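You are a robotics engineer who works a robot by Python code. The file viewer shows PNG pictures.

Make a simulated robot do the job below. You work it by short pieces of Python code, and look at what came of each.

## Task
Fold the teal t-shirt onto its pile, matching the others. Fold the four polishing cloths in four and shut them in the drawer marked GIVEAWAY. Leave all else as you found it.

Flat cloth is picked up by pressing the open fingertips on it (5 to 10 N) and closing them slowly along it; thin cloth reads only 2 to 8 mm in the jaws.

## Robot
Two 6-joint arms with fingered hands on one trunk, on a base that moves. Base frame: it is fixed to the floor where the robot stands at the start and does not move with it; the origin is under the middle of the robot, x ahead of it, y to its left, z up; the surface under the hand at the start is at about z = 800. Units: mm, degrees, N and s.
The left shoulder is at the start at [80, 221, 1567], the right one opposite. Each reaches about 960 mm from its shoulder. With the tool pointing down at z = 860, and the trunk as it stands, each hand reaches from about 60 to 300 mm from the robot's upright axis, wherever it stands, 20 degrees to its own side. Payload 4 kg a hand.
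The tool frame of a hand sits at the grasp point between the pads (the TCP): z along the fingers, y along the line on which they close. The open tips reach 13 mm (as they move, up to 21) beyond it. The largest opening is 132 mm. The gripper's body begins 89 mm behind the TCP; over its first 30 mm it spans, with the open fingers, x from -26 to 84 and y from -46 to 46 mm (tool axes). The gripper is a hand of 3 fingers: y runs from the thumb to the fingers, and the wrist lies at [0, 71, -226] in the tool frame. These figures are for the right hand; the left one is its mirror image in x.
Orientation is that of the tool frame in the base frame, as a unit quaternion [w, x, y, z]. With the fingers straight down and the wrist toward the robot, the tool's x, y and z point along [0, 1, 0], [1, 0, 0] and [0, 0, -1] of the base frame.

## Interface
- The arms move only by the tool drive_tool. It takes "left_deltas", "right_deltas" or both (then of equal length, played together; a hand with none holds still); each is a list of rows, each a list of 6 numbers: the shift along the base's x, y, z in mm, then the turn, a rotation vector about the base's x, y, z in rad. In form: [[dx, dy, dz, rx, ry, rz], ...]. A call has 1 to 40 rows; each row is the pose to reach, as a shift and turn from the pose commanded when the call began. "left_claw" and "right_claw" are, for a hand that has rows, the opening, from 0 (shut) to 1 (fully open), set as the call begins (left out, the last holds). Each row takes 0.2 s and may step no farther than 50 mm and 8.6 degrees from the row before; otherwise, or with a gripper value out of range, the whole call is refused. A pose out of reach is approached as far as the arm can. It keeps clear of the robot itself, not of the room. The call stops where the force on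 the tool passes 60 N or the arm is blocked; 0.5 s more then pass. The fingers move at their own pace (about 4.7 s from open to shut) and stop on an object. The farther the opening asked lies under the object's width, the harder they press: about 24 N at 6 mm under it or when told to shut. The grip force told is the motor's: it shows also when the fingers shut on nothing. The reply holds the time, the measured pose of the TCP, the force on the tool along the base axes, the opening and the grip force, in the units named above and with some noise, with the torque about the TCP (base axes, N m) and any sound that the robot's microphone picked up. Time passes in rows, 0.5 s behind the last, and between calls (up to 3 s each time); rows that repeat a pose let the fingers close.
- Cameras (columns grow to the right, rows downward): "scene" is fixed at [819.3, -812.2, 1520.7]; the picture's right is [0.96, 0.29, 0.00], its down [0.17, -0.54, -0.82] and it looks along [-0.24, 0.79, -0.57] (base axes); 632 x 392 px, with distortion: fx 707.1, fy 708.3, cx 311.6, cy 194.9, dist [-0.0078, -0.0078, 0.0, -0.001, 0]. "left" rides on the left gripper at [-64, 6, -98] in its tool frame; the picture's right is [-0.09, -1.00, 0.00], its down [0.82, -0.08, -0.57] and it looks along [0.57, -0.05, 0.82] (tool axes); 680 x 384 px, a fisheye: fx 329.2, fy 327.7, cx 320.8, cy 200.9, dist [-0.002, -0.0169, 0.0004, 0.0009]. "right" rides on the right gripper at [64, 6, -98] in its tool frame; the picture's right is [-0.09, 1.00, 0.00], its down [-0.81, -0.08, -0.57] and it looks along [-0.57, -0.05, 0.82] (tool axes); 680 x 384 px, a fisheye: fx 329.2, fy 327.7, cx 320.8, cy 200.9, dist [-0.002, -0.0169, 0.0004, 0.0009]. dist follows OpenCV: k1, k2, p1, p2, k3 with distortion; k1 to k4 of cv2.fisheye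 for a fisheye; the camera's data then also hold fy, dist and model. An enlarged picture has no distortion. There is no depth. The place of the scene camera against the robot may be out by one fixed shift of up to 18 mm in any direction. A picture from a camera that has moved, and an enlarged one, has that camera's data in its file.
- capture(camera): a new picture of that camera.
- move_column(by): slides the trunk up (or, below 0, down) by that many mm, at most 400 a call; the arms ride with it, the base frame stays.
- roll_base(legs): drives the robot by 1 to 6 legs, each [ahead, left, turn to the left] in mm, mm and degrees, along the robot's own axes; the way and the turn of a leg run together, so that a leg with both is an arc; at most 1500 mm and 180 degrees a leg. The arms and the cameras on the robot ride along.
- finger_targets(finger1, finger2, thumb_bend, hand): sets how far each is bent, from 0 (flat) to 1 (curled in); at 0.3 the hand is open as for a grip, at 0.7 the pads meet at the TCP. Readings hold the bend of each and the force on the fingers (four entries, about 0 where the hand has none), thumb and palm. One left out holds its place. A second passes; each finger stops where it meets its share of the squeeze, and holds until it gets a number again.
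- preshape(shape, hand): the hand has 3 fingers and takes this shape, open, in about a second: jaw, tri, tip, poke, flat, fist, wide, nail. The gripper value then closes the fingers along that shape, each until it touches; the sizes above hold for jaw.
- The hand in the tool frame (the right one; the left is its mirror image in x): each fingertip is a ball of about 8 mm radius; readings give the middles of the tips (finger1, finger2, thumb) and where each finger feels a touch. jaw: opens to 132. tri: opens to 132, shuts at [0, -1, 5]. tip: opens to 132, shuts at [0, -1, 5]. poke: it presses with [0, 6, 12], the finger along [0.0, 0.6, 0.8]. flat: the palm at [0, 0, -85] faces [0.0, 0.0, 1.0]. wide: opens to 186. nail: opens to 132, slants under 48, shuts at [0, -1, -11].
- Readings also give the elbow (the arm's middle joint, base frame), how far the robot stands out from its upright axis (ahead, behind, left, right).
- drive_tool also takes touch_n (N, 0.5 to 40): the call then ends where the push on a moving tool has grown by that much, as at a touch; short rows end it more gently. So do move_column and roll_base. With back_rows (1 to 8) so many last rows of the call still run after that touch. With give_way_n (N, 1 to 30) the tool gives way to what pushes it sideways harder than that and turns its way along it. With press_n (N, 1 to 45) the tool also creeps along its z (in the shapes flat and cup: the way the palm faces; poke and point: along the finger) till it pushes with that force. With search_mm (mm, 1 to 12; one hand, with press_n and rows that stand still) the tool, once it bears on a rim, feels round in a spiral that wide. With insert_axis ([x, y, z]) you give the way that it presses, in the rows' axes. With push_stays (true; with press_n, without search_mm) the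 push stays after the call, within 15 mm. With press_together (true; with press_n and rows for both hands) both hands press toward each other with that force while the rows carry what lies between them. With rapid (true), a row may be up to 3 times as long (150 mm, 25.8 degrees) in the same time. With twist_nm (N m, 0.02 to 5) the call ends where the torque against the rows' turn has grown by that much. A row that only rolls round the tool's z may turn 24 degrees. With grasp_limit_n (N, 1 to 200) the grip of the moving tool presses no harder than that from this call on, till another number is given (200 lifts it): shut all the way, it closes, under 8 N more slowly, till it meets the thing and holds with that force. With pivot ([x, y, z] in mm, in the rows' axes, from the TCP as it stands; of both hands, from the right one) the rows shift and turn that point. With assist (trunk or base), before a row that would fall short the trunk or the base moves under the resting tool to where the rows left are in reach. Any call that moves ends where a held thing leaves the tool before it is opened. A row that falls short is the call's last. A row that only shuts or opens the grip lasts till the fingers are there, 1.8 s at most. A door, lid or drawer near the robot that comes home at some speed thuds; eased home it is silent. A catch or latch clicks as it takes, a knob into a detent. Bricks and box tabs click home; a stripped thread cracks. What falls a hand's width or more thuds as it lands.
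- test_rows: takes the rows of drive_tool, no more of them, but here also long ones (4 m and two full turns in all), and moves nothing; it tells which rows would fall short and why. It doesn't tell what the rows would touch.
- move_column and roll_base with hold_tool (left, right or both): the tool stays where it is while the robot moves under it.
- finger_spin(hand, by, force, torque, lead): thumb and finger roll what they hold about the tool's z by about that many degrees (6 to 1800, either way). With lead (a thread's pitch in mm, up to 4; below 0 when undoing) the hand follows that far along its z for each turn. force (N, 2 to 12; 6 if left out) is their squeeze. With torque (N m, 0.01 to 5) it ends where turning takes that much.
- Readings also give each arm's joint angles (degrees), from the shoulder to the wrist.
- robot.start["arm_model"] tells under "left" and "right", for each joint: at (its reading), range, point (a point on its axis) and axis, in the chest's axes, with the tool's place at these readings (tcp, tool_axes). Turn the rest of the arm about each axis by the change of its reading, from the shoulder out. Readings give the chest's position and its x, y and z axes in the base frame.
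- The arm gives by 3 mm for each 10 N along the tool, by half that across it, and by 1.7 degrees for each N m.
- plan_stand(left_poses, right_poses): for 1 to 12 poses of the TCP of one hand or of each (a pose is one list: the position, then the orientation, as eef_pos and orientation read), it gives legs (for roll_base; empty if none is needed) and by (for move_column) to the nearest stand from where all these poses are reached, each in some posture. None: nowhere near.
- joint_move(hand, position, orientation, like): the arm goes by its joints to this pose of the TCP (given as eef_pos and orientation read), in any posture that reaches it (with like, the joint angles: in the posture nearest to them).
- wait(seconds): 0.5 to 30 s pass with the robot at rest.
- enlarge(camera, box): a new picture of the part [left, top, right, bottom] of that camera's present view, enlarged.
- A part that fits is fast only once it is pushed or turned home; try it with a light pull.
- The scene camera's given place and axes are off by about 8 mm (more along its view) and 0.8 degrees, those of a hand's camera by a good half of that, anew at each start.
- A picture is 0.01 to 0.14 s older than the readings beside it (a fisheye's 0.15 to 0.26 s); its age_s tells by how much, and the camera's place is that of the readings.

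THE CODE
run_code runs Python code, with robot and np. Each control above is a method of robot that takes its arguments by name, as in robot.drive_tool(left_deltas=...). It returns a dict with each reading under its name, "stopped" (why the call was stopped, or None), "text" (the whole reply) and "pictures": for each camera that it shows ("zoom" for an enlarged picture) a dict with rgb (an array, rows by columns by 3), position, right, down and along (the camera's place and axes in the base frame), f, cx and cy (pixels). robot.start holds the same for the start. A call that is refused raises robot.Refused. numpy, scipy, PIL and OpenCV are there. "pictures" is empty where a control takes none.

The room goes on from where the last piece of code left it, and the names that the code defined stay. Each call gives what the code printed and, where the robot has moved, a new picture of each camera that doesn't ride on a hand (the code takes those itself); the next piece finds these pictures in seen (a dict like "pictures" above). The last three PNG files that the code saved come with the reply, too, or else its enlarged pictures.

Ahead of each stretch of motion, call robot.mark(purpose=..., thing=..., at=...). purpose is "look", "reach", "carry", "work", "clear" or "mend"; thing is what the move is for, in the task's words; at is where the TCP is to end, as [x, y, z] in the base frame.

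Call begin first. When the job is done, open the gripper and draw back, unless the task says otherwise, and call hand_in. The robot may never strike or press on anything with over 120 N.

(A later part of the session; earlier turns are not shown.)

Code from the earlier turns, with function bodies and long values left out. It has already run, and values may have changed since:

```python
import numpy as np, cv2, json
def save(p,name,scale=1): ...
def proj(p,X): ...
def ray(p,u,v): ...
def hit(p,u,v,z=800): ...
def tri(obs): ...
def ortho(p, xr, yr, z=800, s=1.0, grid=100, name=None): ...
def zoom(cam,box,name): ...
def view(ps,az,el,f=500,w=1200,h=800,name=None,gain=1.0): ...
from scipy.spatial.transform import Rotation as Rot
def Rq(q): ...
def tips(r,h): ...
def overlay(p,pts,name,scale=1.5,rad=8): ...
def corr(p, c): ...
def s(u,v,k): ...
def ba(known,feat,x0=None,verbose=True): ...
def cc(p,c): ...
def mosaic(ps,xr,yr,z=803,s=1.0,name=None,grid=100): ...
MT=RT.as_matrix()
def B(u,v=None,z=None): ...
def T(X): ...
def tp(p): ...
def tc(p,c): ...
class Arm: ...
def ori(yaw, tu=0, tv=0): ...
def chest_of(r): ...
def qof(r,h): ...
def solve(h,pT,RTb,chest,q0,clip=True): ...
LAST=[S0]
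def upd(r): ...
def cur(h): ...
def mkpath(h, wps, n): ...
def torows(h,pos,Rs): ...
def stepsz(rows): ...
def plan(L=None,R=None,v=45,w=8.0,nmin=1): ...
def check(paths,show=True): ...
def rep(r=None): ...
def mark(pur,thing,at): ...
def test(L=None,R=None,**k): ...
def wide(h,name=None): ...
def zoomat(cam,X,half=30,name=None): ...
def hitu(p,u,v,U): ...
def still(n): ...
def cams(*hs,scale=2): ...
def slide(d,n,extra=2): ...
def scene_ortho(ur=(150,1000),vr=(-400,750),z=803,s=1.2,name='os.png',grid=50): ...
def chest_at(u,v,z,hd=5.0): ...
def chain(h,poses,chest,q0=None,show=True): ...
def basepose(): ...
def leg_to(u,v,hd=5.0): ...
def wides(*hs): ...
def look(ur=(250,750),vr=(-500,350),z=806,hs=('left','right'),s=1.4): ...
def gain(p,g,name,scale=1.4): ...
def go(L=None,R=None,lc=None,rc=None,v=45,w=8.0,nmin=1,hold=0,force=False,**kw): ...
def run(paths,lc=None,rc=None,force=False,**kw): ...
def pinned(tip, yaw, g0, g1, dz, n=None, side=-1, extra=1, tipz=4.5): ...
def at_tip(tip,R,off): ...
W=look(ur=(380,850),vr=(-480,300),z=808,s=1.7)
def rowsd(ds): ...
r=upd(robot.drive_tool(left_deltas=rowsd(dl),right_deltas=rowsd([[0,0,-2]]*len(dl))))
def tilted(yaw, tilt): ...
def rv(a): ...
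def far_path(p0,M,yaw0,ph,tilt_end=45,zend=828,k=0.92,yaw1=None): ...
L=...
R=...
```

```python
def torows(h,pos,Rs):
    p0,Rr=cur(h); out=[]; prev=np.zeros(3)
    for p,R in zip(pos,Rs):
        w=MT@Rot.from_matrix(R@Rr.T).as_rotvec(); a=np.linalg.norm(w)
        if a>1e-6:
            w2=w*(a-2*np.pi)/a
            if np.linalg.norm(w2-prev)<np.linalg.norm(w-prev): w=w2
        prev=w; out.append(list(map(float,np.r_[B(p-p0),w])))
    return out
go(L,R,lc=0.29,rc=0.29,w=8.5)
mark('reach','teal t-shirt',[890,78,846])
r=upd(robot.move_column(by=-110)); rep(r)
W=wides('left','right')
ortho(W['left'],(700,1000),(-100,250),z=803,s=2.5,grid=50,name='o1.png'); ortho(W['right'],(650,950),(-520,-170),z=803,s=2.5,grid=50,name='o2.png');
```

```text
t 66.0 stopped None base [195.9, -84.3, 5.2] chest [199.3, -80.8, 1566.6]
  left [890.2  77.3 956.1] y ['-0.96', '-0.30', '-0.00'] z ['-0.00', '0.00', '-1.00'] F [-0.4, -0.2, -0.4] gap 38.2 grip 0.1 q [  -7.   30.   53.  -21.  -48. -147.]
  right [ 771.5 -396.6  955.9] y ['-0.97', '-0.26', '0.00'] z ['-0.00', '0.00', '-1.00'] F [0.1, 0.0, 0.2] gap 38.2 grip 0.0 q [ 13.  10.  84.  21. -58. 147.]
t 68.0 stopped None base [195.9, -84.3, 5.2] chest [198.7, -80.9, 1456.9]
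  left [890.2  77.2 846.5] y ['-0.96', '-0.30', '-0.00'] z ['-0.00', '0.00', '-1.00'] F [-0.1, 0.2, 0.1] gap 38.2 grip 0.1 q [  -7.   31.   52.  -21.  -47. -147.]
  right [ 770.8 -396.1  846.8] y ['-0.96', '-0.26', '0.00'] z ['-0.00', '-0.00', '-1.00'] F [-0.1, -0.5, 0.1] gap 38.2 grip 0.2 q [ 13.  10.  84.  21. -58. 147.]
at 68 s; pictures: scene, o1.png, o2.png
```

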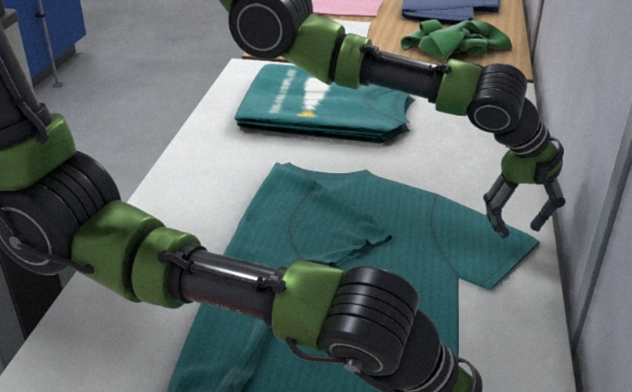

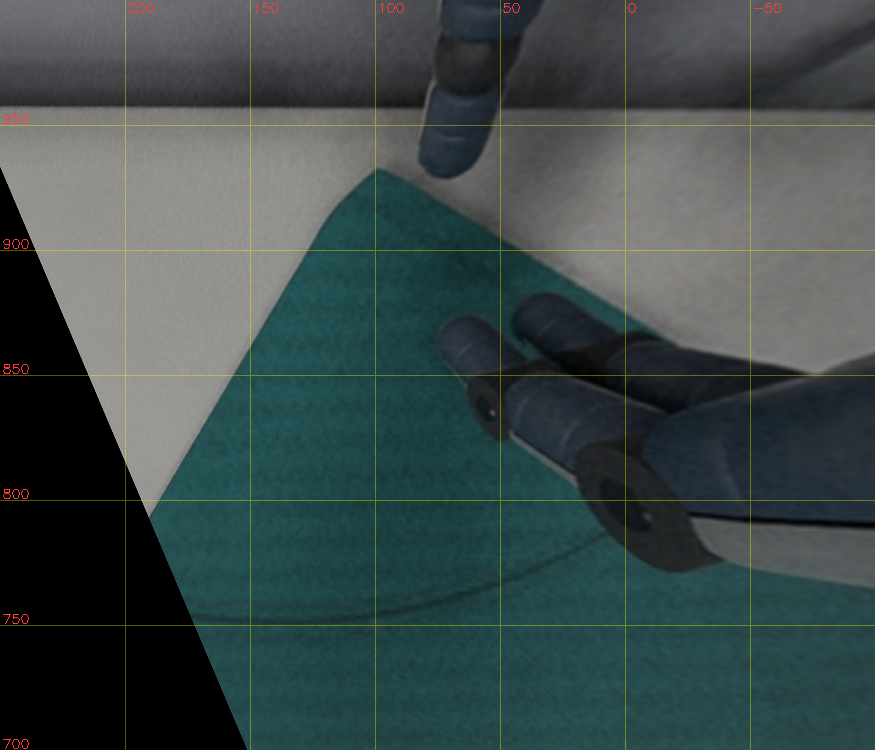

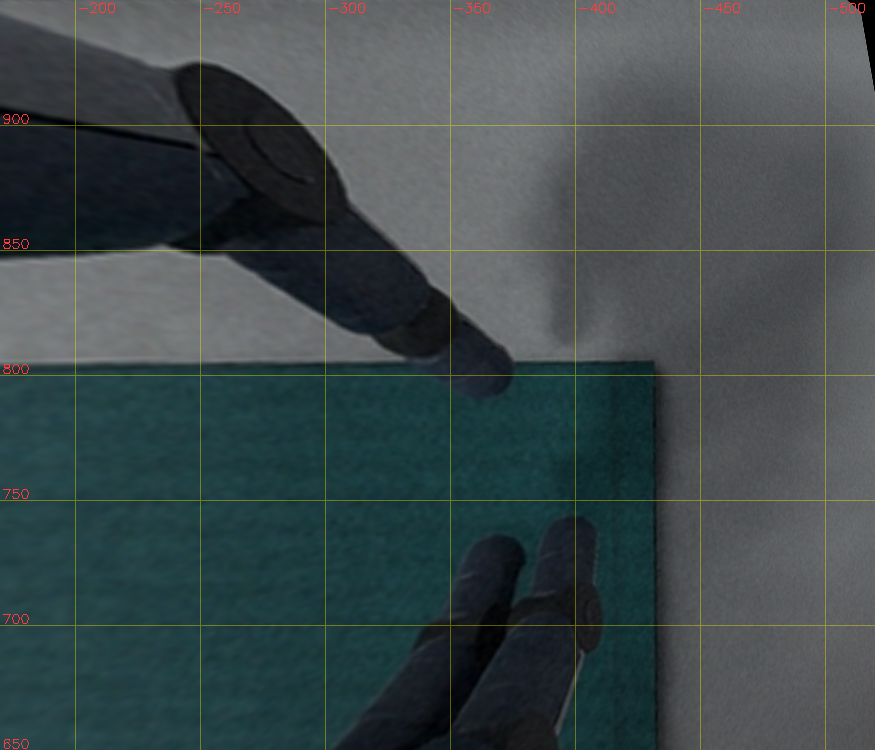

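```python
mark('reach','teal t-shirt',[894,85,816])
go([([894,85,820],None)],[([773,-399,820],None)],v=15)
r=upd(robot.drive_tool(left_deltas=still(4),right_deltas=still(4),press_n=6)); rep(r)
mark('work','teal t-shirt',[879,80,816])
yl=cur('left')[1][:,1]*[1,1,0]; yr=cur('right')[1][:,1]*[1,1,0]
r=upd(robot.drive_tool(left_deltas=slide(16*yl,6,4),right_deltas=slide(16*yr,6,4),left_claw=0,right_claw=0,press_n=6)); rep(r)
C=cams('left','right')
```

```text
t 68.9 stopped None base [195.9, -84.3, 5.2] chest [199.2, -81.0, 1456.9]
  left [893.9  84.9 819.8] y ['-0.96', '-0.30', '-0.00'] z ['-0.00', '0.00', '-1.00'] F [0.4, 0.3, 0.1] gap 38.2 grip 0.0 q [  -6.   33.   43.  -23.  -41. -144.]
  right [ 774.  -399.2  819.6] y ['-0.96', '-0.26', '0.00'] z ['-0.00', '0.00', '-1.00'] F [0.2, -0.3, 0.1] gap 38.2 grip 0.0 q [ 13.  10.  78.  22. -54. 144.]
t 69.9 stopped None base [195.9, -84.3, 5.1] chest [196.7, -81.1, 1457.2]
  left [894.5  84.9 816.2] y ['-0.96', '-0.30', '0.00'] z ['-0.00', '0.00', '-1.00'] F [-1.3, 0.6, 6.5] gap 38.7 grip 0.1 q [  -6.   34.   40.  -24.  -40. -143.]
  right [ 773.5 -399.4  815.9] y ['-0.96', '-0.26', '0.00'] z ['-0.00', '-0.00', '-1.00'] F [-0.5, -0.9, 6.7] gap 38.5 grip 0.0 q [ 13.  11.  77.  22. -53. 144.]
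t 72.5 stopped None base [195.9, -84.3, 5.1] chest [196.8, -81.0, 1456.9]
  left [879.6  79.8 816.4] y ['-0.96', '-0.30', '-0.00'] z ['0.00', '0.00', '-1.00'] F [-0.4, -0.2, 6.4] gap 0.0 grip 24.7 q [  -7.   30.   48.  -23.  -42. -144.]
  right [ 758.3 -403.6  816.3] y ['-0.96', '-0.26', '0.00'] z ['0.00', '0.00', '-1.00'] F [0.0, 0.4, 6.6] gap 0.0 grip 24.3 q [ 14.   8.  80.  23. -54. 143.]
at 73 s; pictures: scene, left.png, right.png
```

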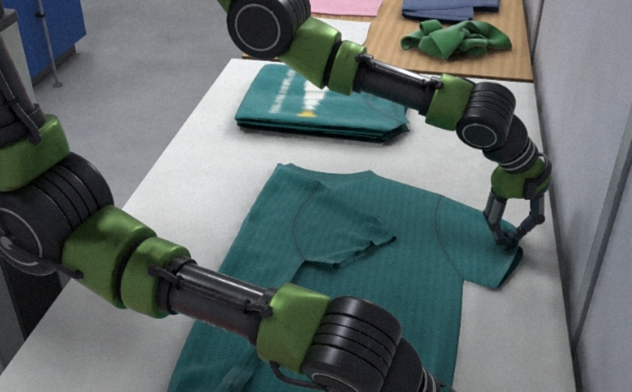

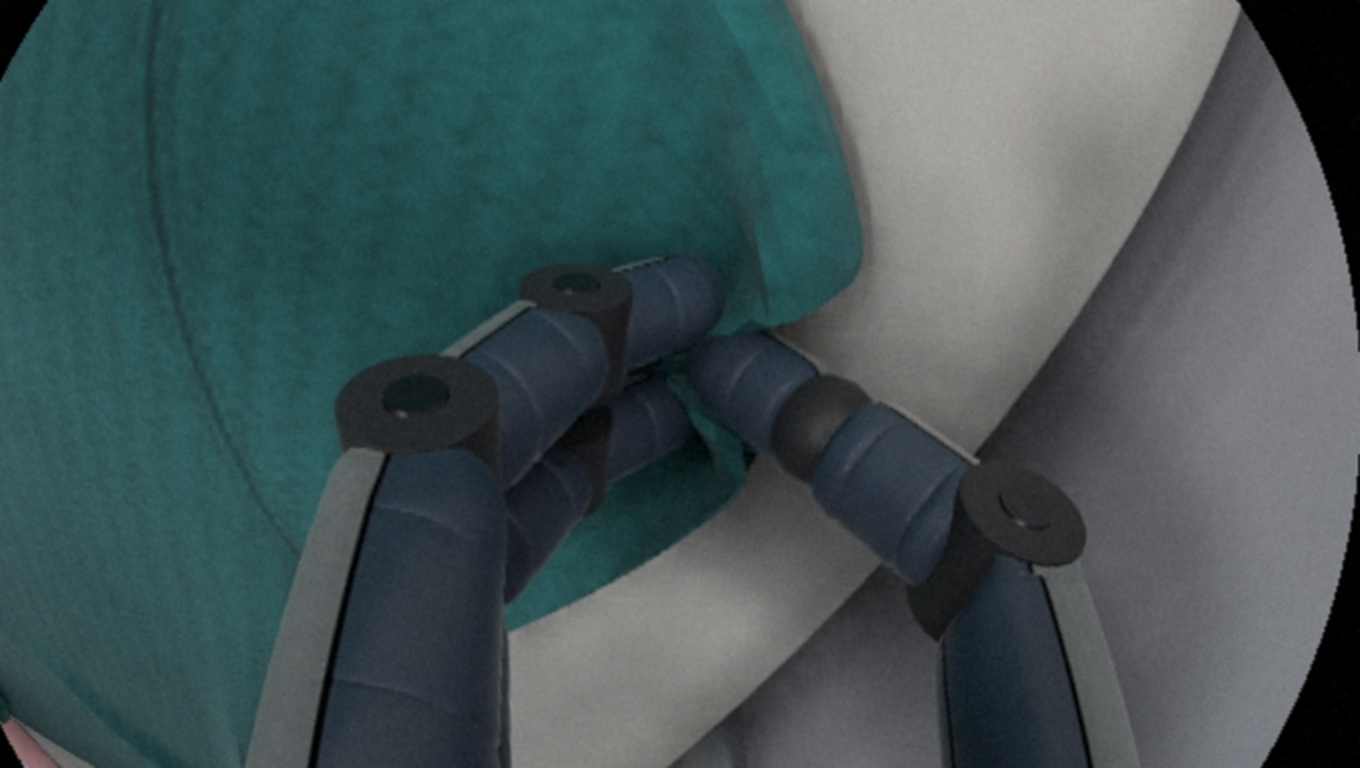

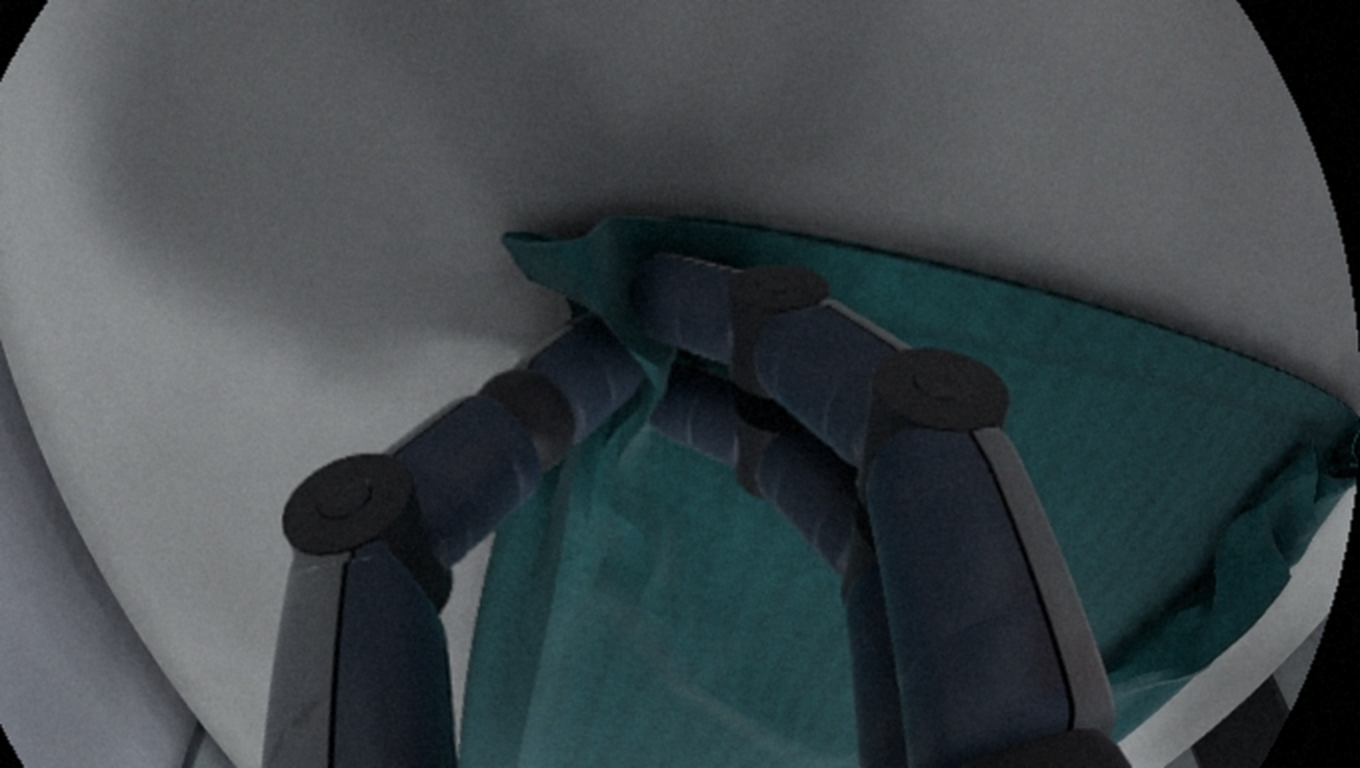

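```python
scene_ortho(ur=(350,1000),vr=(-350,350),z=805,s=1.5)
W=wides('right'); ortho(W['right'],(380,900),(-480,100),z=805,s=1.7,grid=50,name='o2.png');
```

```text
at 77 s; pictures: os.png, o2.png
```

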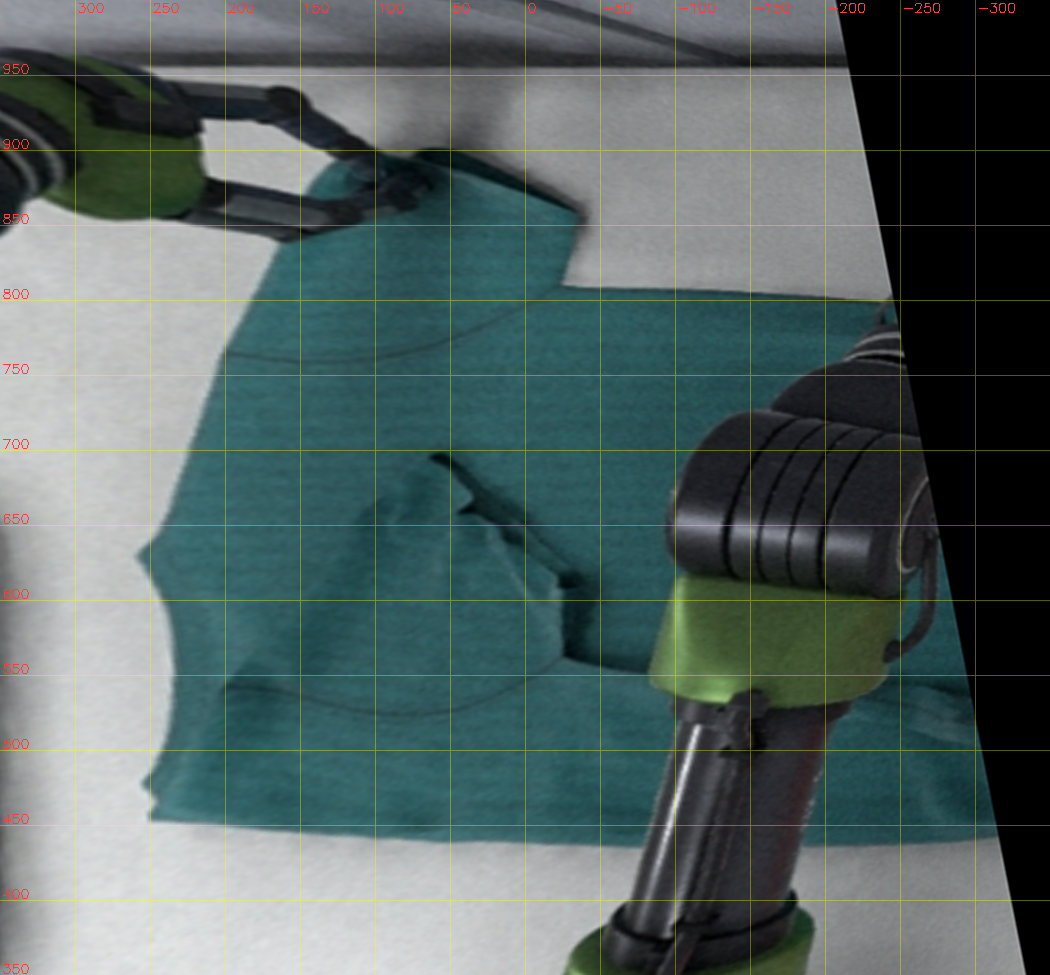

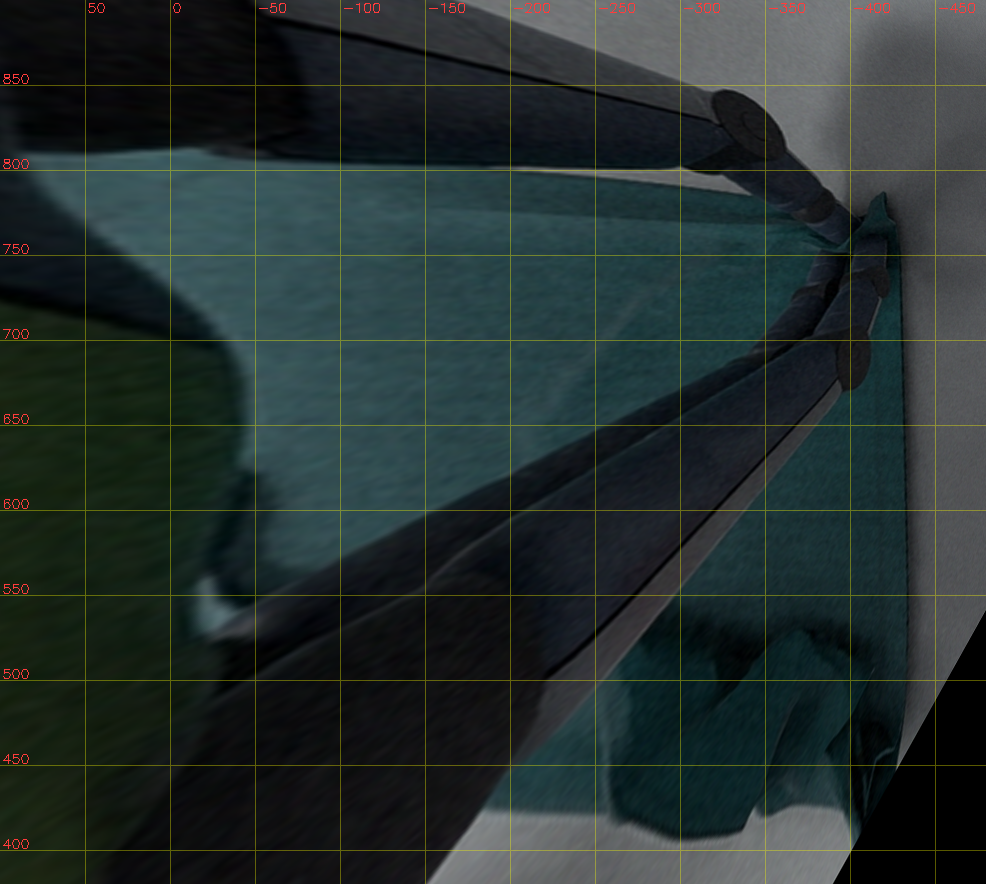

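```python
pL0=cur('left')[0].copy(); pR0=cur('right')[0].copy()
def fp(h,phs):
    o=[far_path(pL0,722,-163,ph,zend=834) if h=='left' else far_path(pR0,719,-165,ph,zend=828,k=1.0) for ph in phs]
    return np.array([a for a,b in o]),np.array([b for a,b in o])
phs=np.array([3,9,17,26,35,44,53,62,71,79,86,90])
mark('work','teal t-shirt',fp('left',[90])[0][0])
run({'left':fp('left',phs),'right':fp('right',phs)})
C=cams('left','right')
```

```text
t 80.0 stopped None base [195.9, -84.3, 5.1] chest [196.9, -80.9, 1456.9]
  left [720.7  80.3 967. ] y ['-0.92', '-0.29', '-0.27'] z ['0.28', '-0.00', '-0.96'] F [-0.1, 0.0, 0.6] gap 0.0 grip 24.2 q [ -11.   -6.  117.  -23.  -59. -148.]
  right [ 719.5 -403.7  858.7] y ['-0.92', '-0.25', '-0.28'] z ['0.29', '-0.00', '-0.96'] F [-0.3, 0.2, -0.5] gap 0.0 grip 24.1 q [ 18.  -7.  99.  35. -45. 131.]
at 81 s; pictures: scene, left.png, right.png
```

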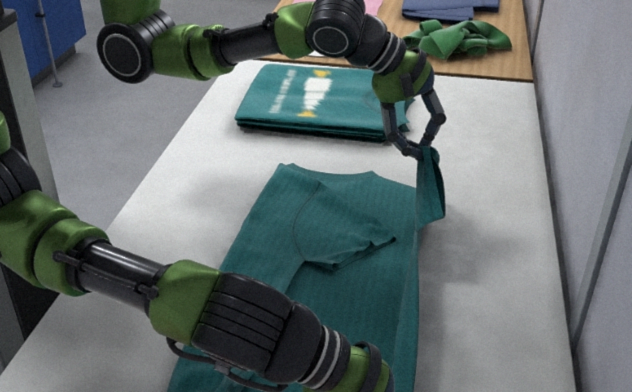

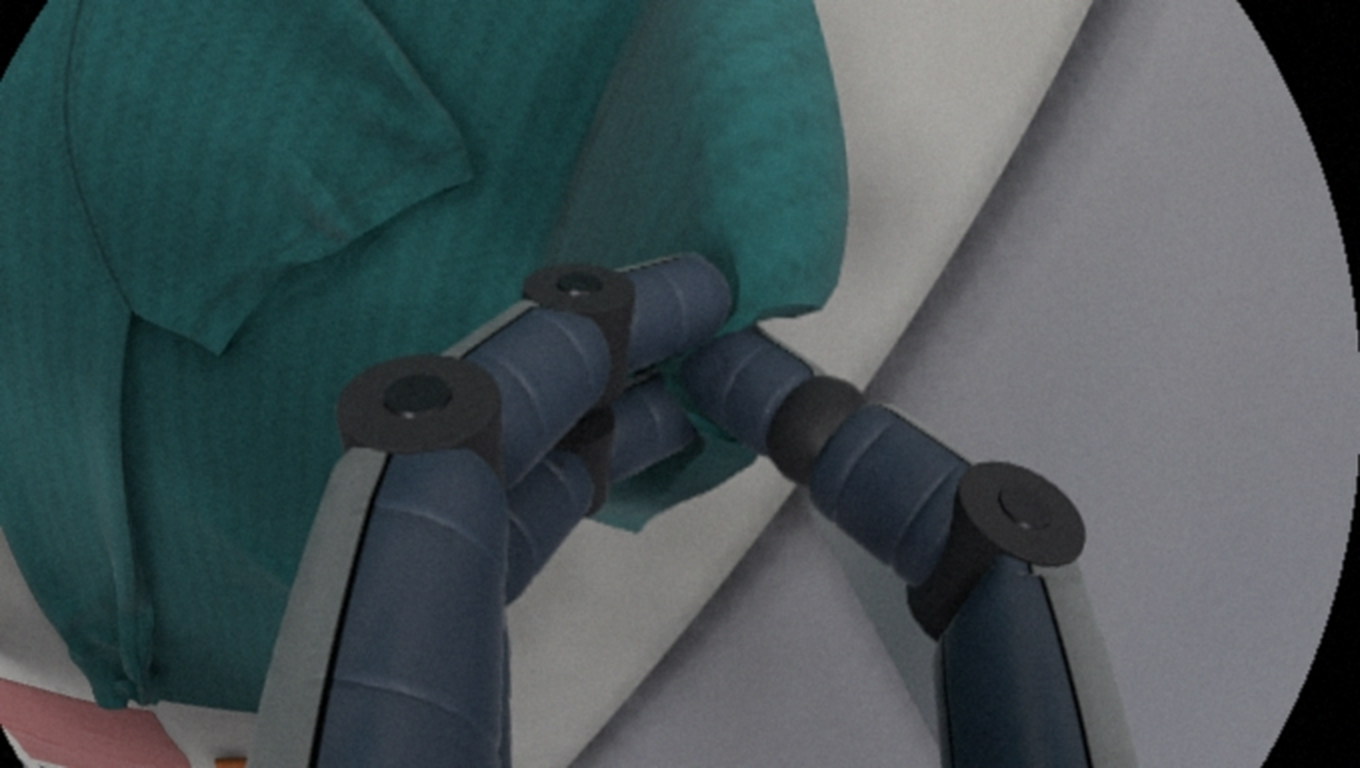

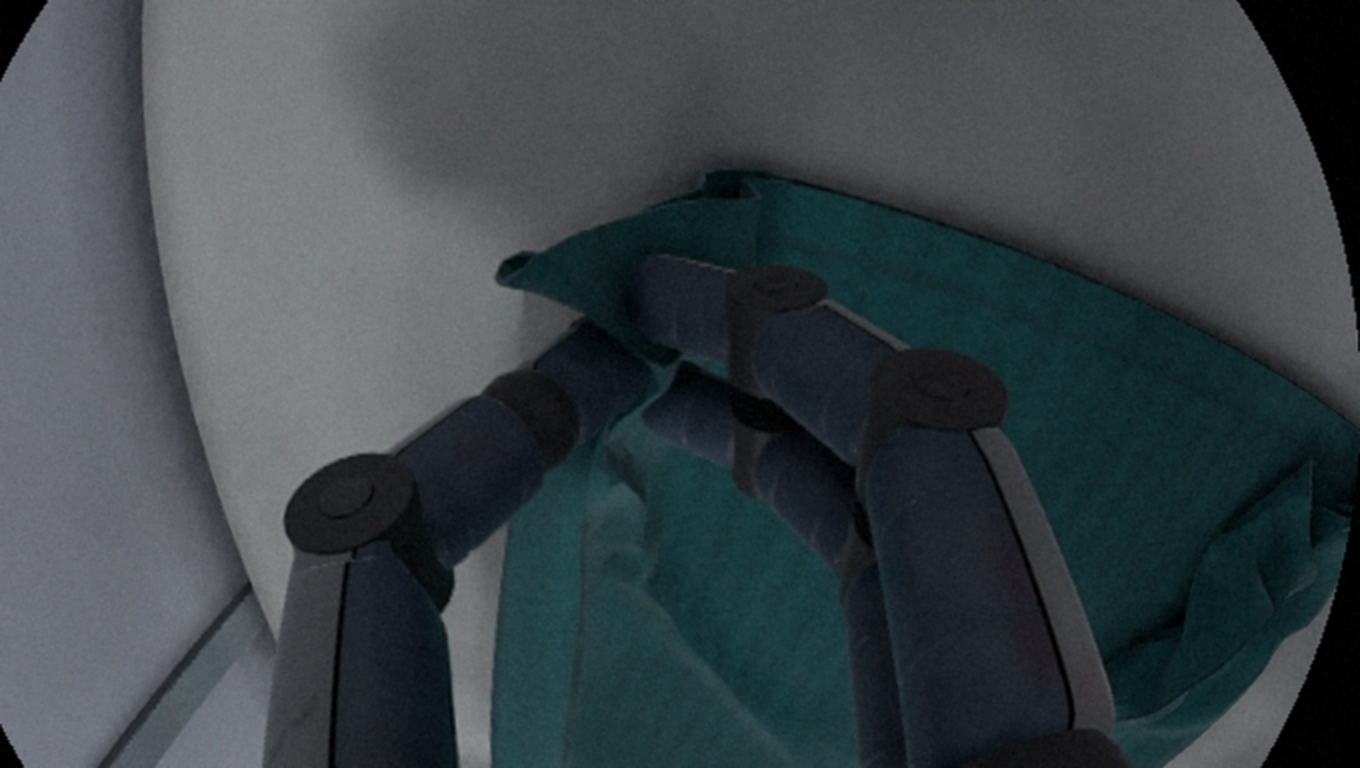

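```python
phs=np.array([94,101,110,119,128,137,146,154,161,166])
mark('work','teal t-shirt',fp('left',[166])[0][0])
run({'left':fp('left',phs),'right':fp('right',phs)})
scene_ortho(ur=(350,1000),vr=(-350,350),z=808,s=1.5)
W=wides('right'); ortho(W['right'],(380,900),(-480,100),z=808,s=1.7,grid=50,name='o2.png')
C=cams('left');
```

```text
t 83.4 stopped None base [195.9, -84.3, 5.2] chest [195.4, -80.6, 1456.9]
  left [571.3  80.3 867.7] y ['-0.73', '-0.29', '-0.62'] z ['0.65', '0.00', '-0.76'] F [0.2, -0.1, 2.3] gap 0.0 grip 23.8 q [-31. -36. 109. -94. -42. -65.]
  right [ 679.9 -403.1  836.5] y ['-0.73', '-0.26', '-0.63'] z ['0.65', '0.01', '-0.76'] F [-0.5, -0.2, -0.2] gap 0.0 grip 24.2 q [ 26. -18.  94.  93. -36.  69.]
at 84 s; pictures: scene, os.png, o2.png, left.png
```

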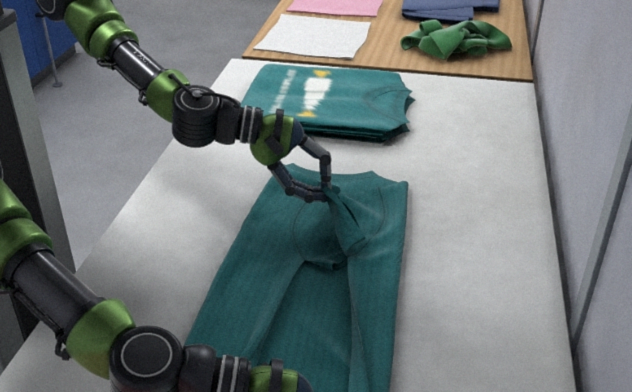

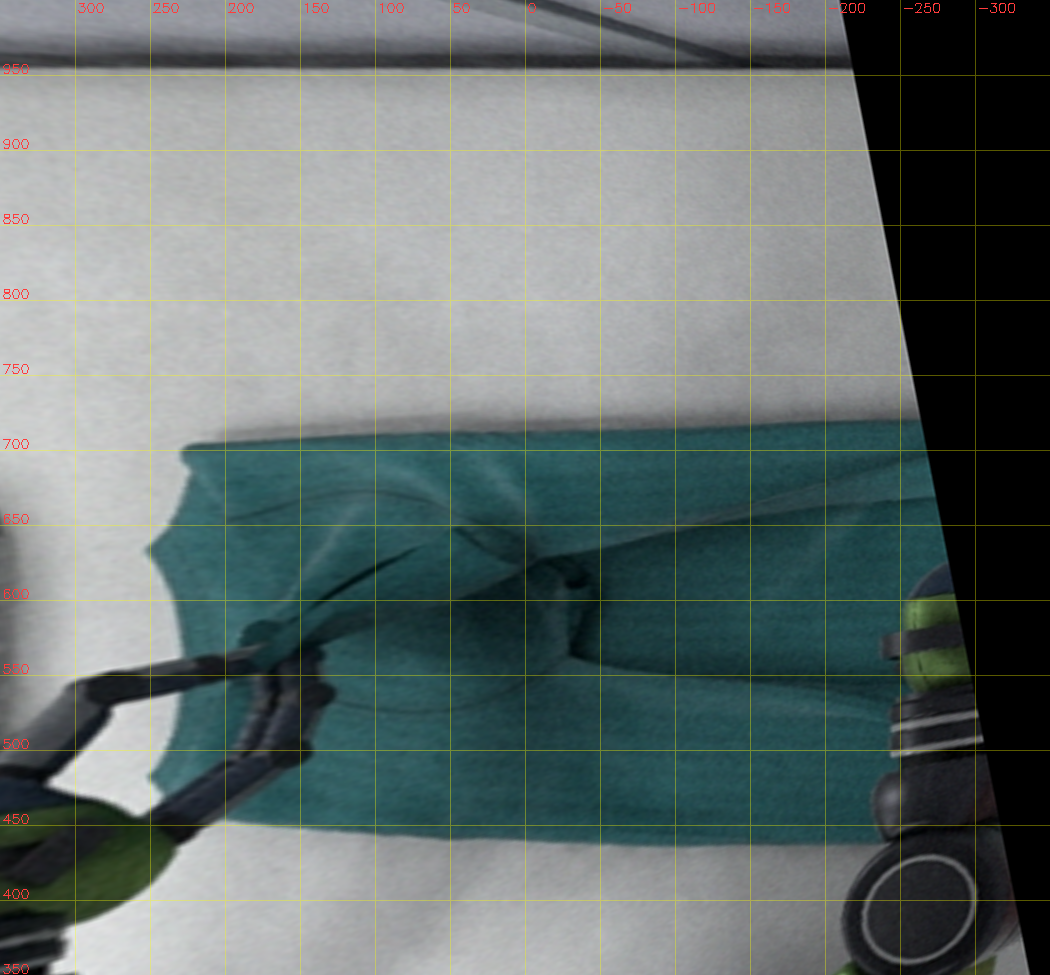

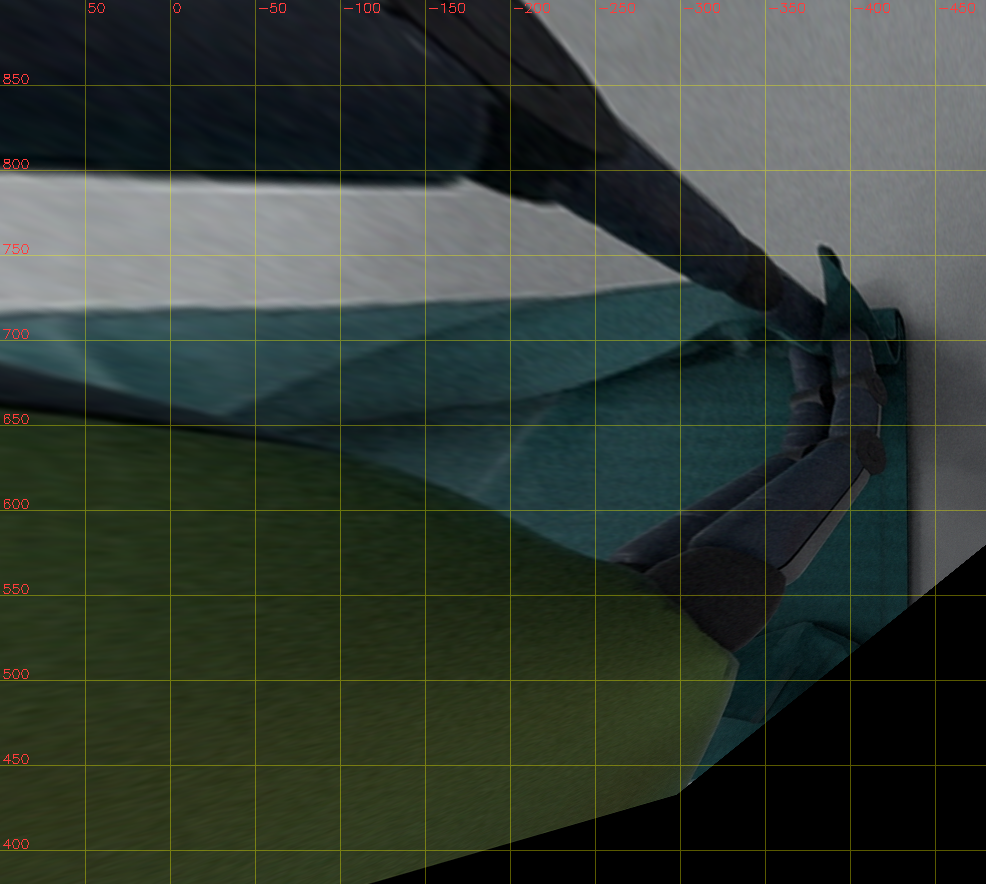

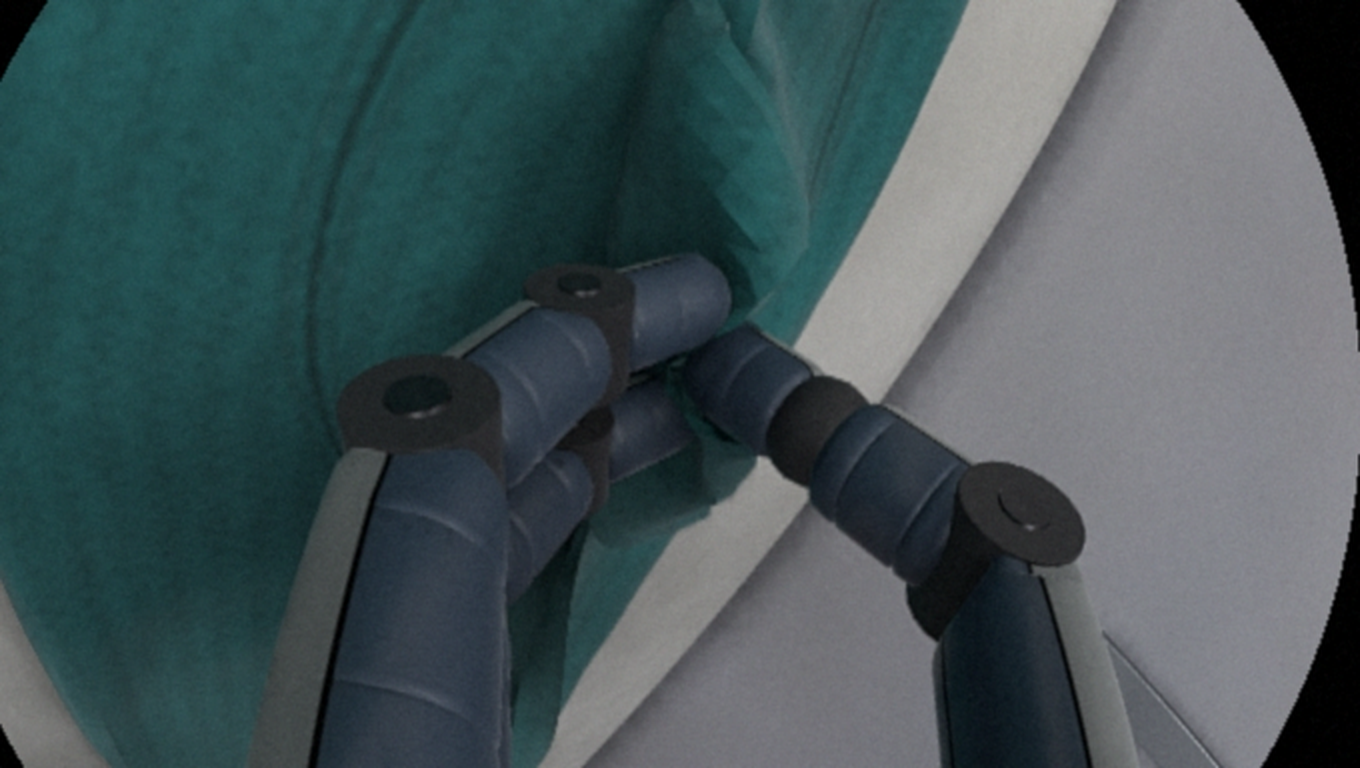

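```python
zs=zoom('scene',(260,160,430,300),'zs.png'); gain(zs,1.4,'zs.png',1.6)
zs=zoom('scene',(260,270,430,392),'zs2.png'); gain(zs,1.5,'zs2.png',1.6)
p=robot.capture(camera='right')['pictures']['right']; gain(p,1.8,'r.png',2)
```

```text
at 84 s; pictures: zs.png, zs2.png, r.png
```

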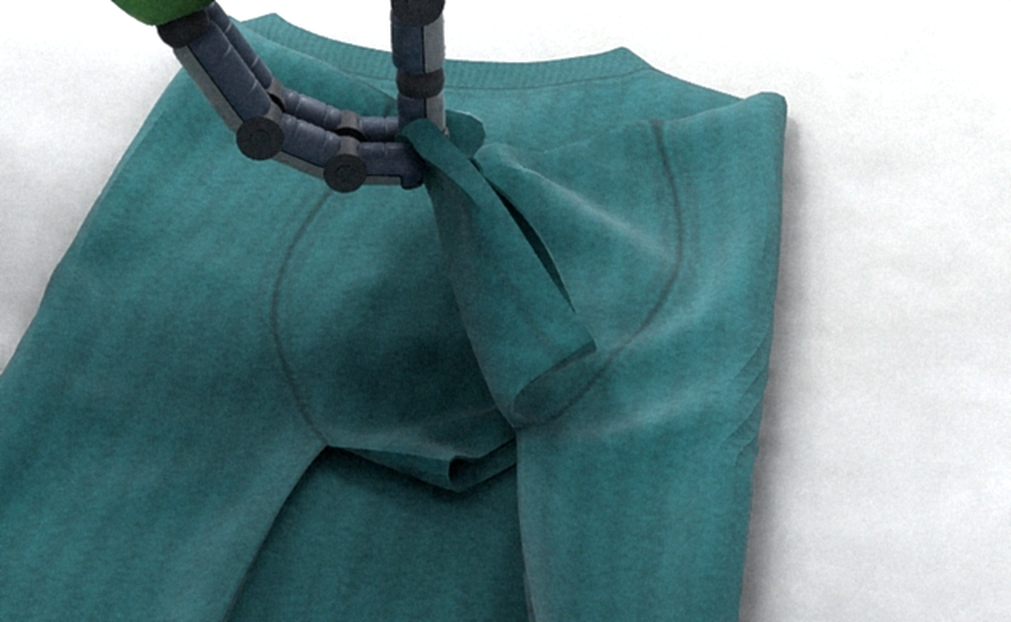

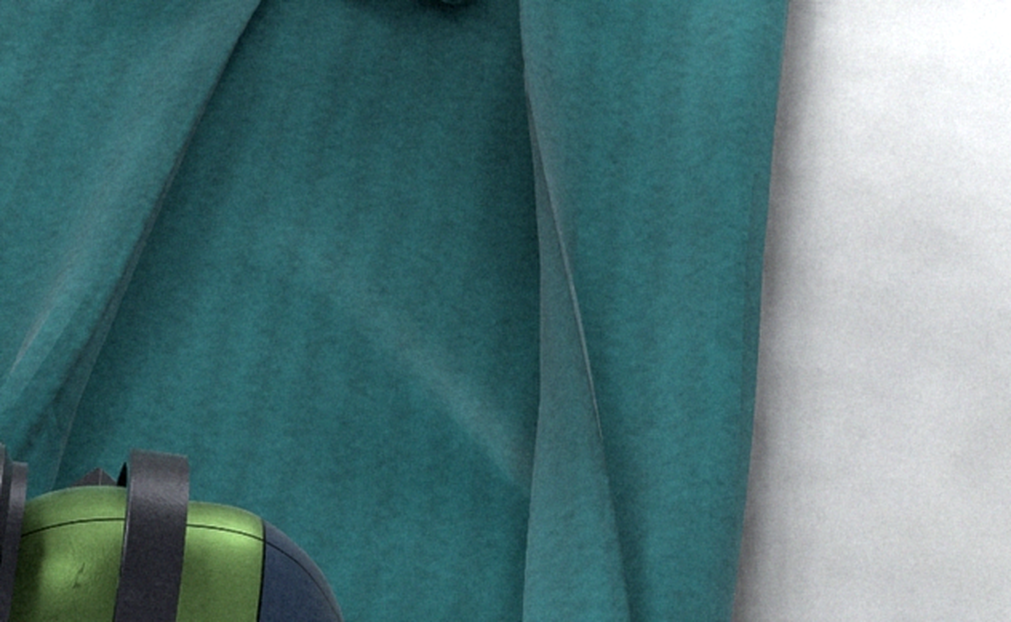

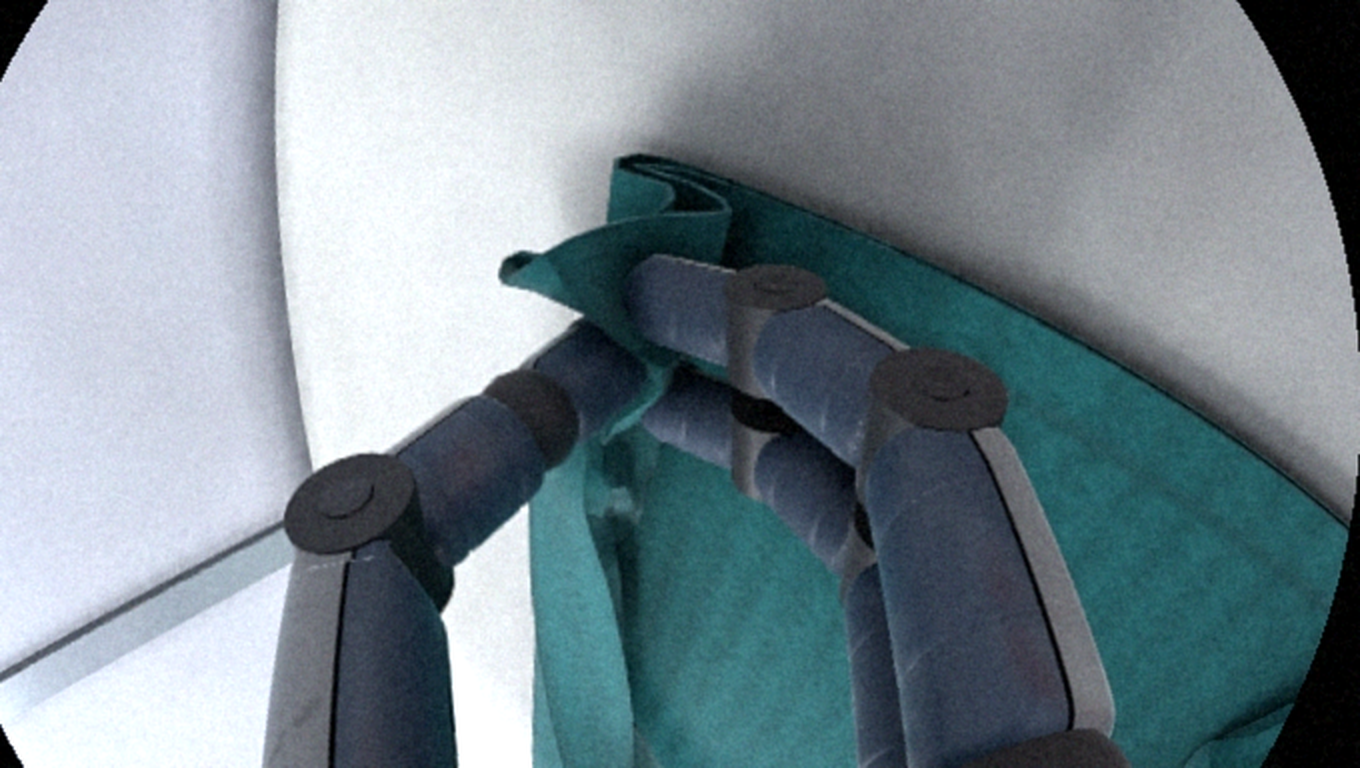

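```python
L=[([563,78,856],tilted(-178,48),1),([560,74,838],tilted(-200,50),2)]
R=[([670,-403,833],rv(48)@ori(-168),1),([662,-403,829],rv(52)@ori(-170),2)]
test(L,R,v=12,w=5)
mark('work','teal t-shirt',[560,74,838])
go(L,R,v=12,w=5)
zs=zoom('scene',(260,160,430,300),'zs.png'); gain(zs,1.4,'zs.png',1.6)
p=robot.capture(camera='right')['pictures']['right']; gain(p,1.8,'r.png',2)
```

```text
left n 11 max err 1282 min margin -1 q min [ -32.  -38.    1. -165. -116.  -64.] max [ 59. 125. 108. -96. -28. 173.] end [  59.  125.    1. -165. -116.  173.]
right n 11 max err 0 min margin 41 q min [ 26. -20.  85.  95. -43.  42.] max [ 29. -18.  92. 123. -35.  67.] end [ 29. -20.  85. 123. -43.  42.]
left hand would fall short: row 9, 10, 11 (row 9: joint 4 at its end (1 is at the shoulder); short by 5.0 mm and 7.0 degrees; the last pose is in reach with the trunk moved by 100.0 mm; with assist the robot looks for a place from which the rows are in reach)
left n 11 max err 1282 min margin -1 q min [ -32.  -38.    1. -165. -116.  -64.] max [ 59. 125. 108. -96. -28. 173.] end [  59.  125.    1. -165. -116.  173.]
right n 11 max err 0 min margin 41 q min [ 26. -20.  85.  95. -43.  42.] max [ 29. -18.  92. 123. -35.  67.] end [ 29. -20.  85. 123. -43.  42.]
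left hand would fall short: row 9, 10, 11 (row 9: joint 4 at its end (1 is at the shoulder); short by 5.0 mm and 7.0 degrees; the last pose is in reach with the trunk moved by 100.0 mm; with assist the robot looks for a place from which the rows are in reach)
Traceback (most recent call last):
  File "code50", line 6, in <module>
    go(L,R,v=12,w=5)
    ~~^^^^^^^^^^^^^^
  File "code34", line 7, in go
    check(paths); print('\n'.join(l for l in t.split('\n') if 'fingertips at' not in l)); raise Exception('not in reach; nothing moved')
                                                                                          ^^^^^^^^^^^^^^^^^^^^^^^^^^^^^^^^^^^^^^^^^^^^^^
Exception: not in reach; nothing moved
at 84 s; pictures: scene
```

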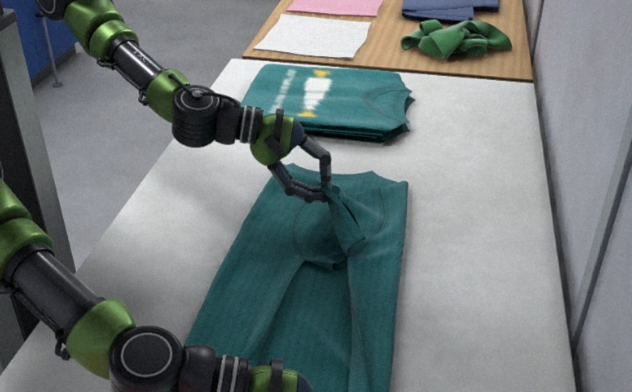

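```python
L=[([560,76,838],rv(47)@ori(-168))]
R=[([662,-403,829],rv(52)@ori(-168))]
go(L,R,v=10,w=4)
zs=zoom('scene',(260,160,430,300),'zs.png'); gain(zs,1.4,'zs.png',1.6)
p=robot.capture(camera='right')['pictures']['right']; gain(p,1.8,'r.png',2)
print(T(tips(LAST[0],'right')),T(tips(LAST[0],'left')))
```

```text
t 85.1 stopped None base [195.9, -84.3, 5.2] chest [195.3, -80.5, 1456.9]
  left [559.4  75.9 838.4] y ['-0.67', '-0.21', '-0.72'] z ['0.73', '-0.00', '-0.68'] F [0.2, -0.2, 2.4] gap 0.0 grip 24.3 q [ -38.  -35.   99. -110.  -49.  -48.]
  right [ 662.1 -402.7  829. ] y ['-0.60', '-0.21', '-0.77'] z ['0.79', '-0.00', '-0.62'] F [-0.5, -0.5, -0.2] gap 0.0 grip 24.0 q [ 30. -20.  85. 121. -44.  42.]
[[ 665.5 -415.2  824.8]
 [ 662.1 -392.2  820.3]
 [ 670.5 -401.5  833.8]] [[559.7  87.6 830.6]
 [561.3  62.5 833.9]
 [566.7  77.1 839.7]]
at 85 s; pictures: scene, zs.png, r.png
```

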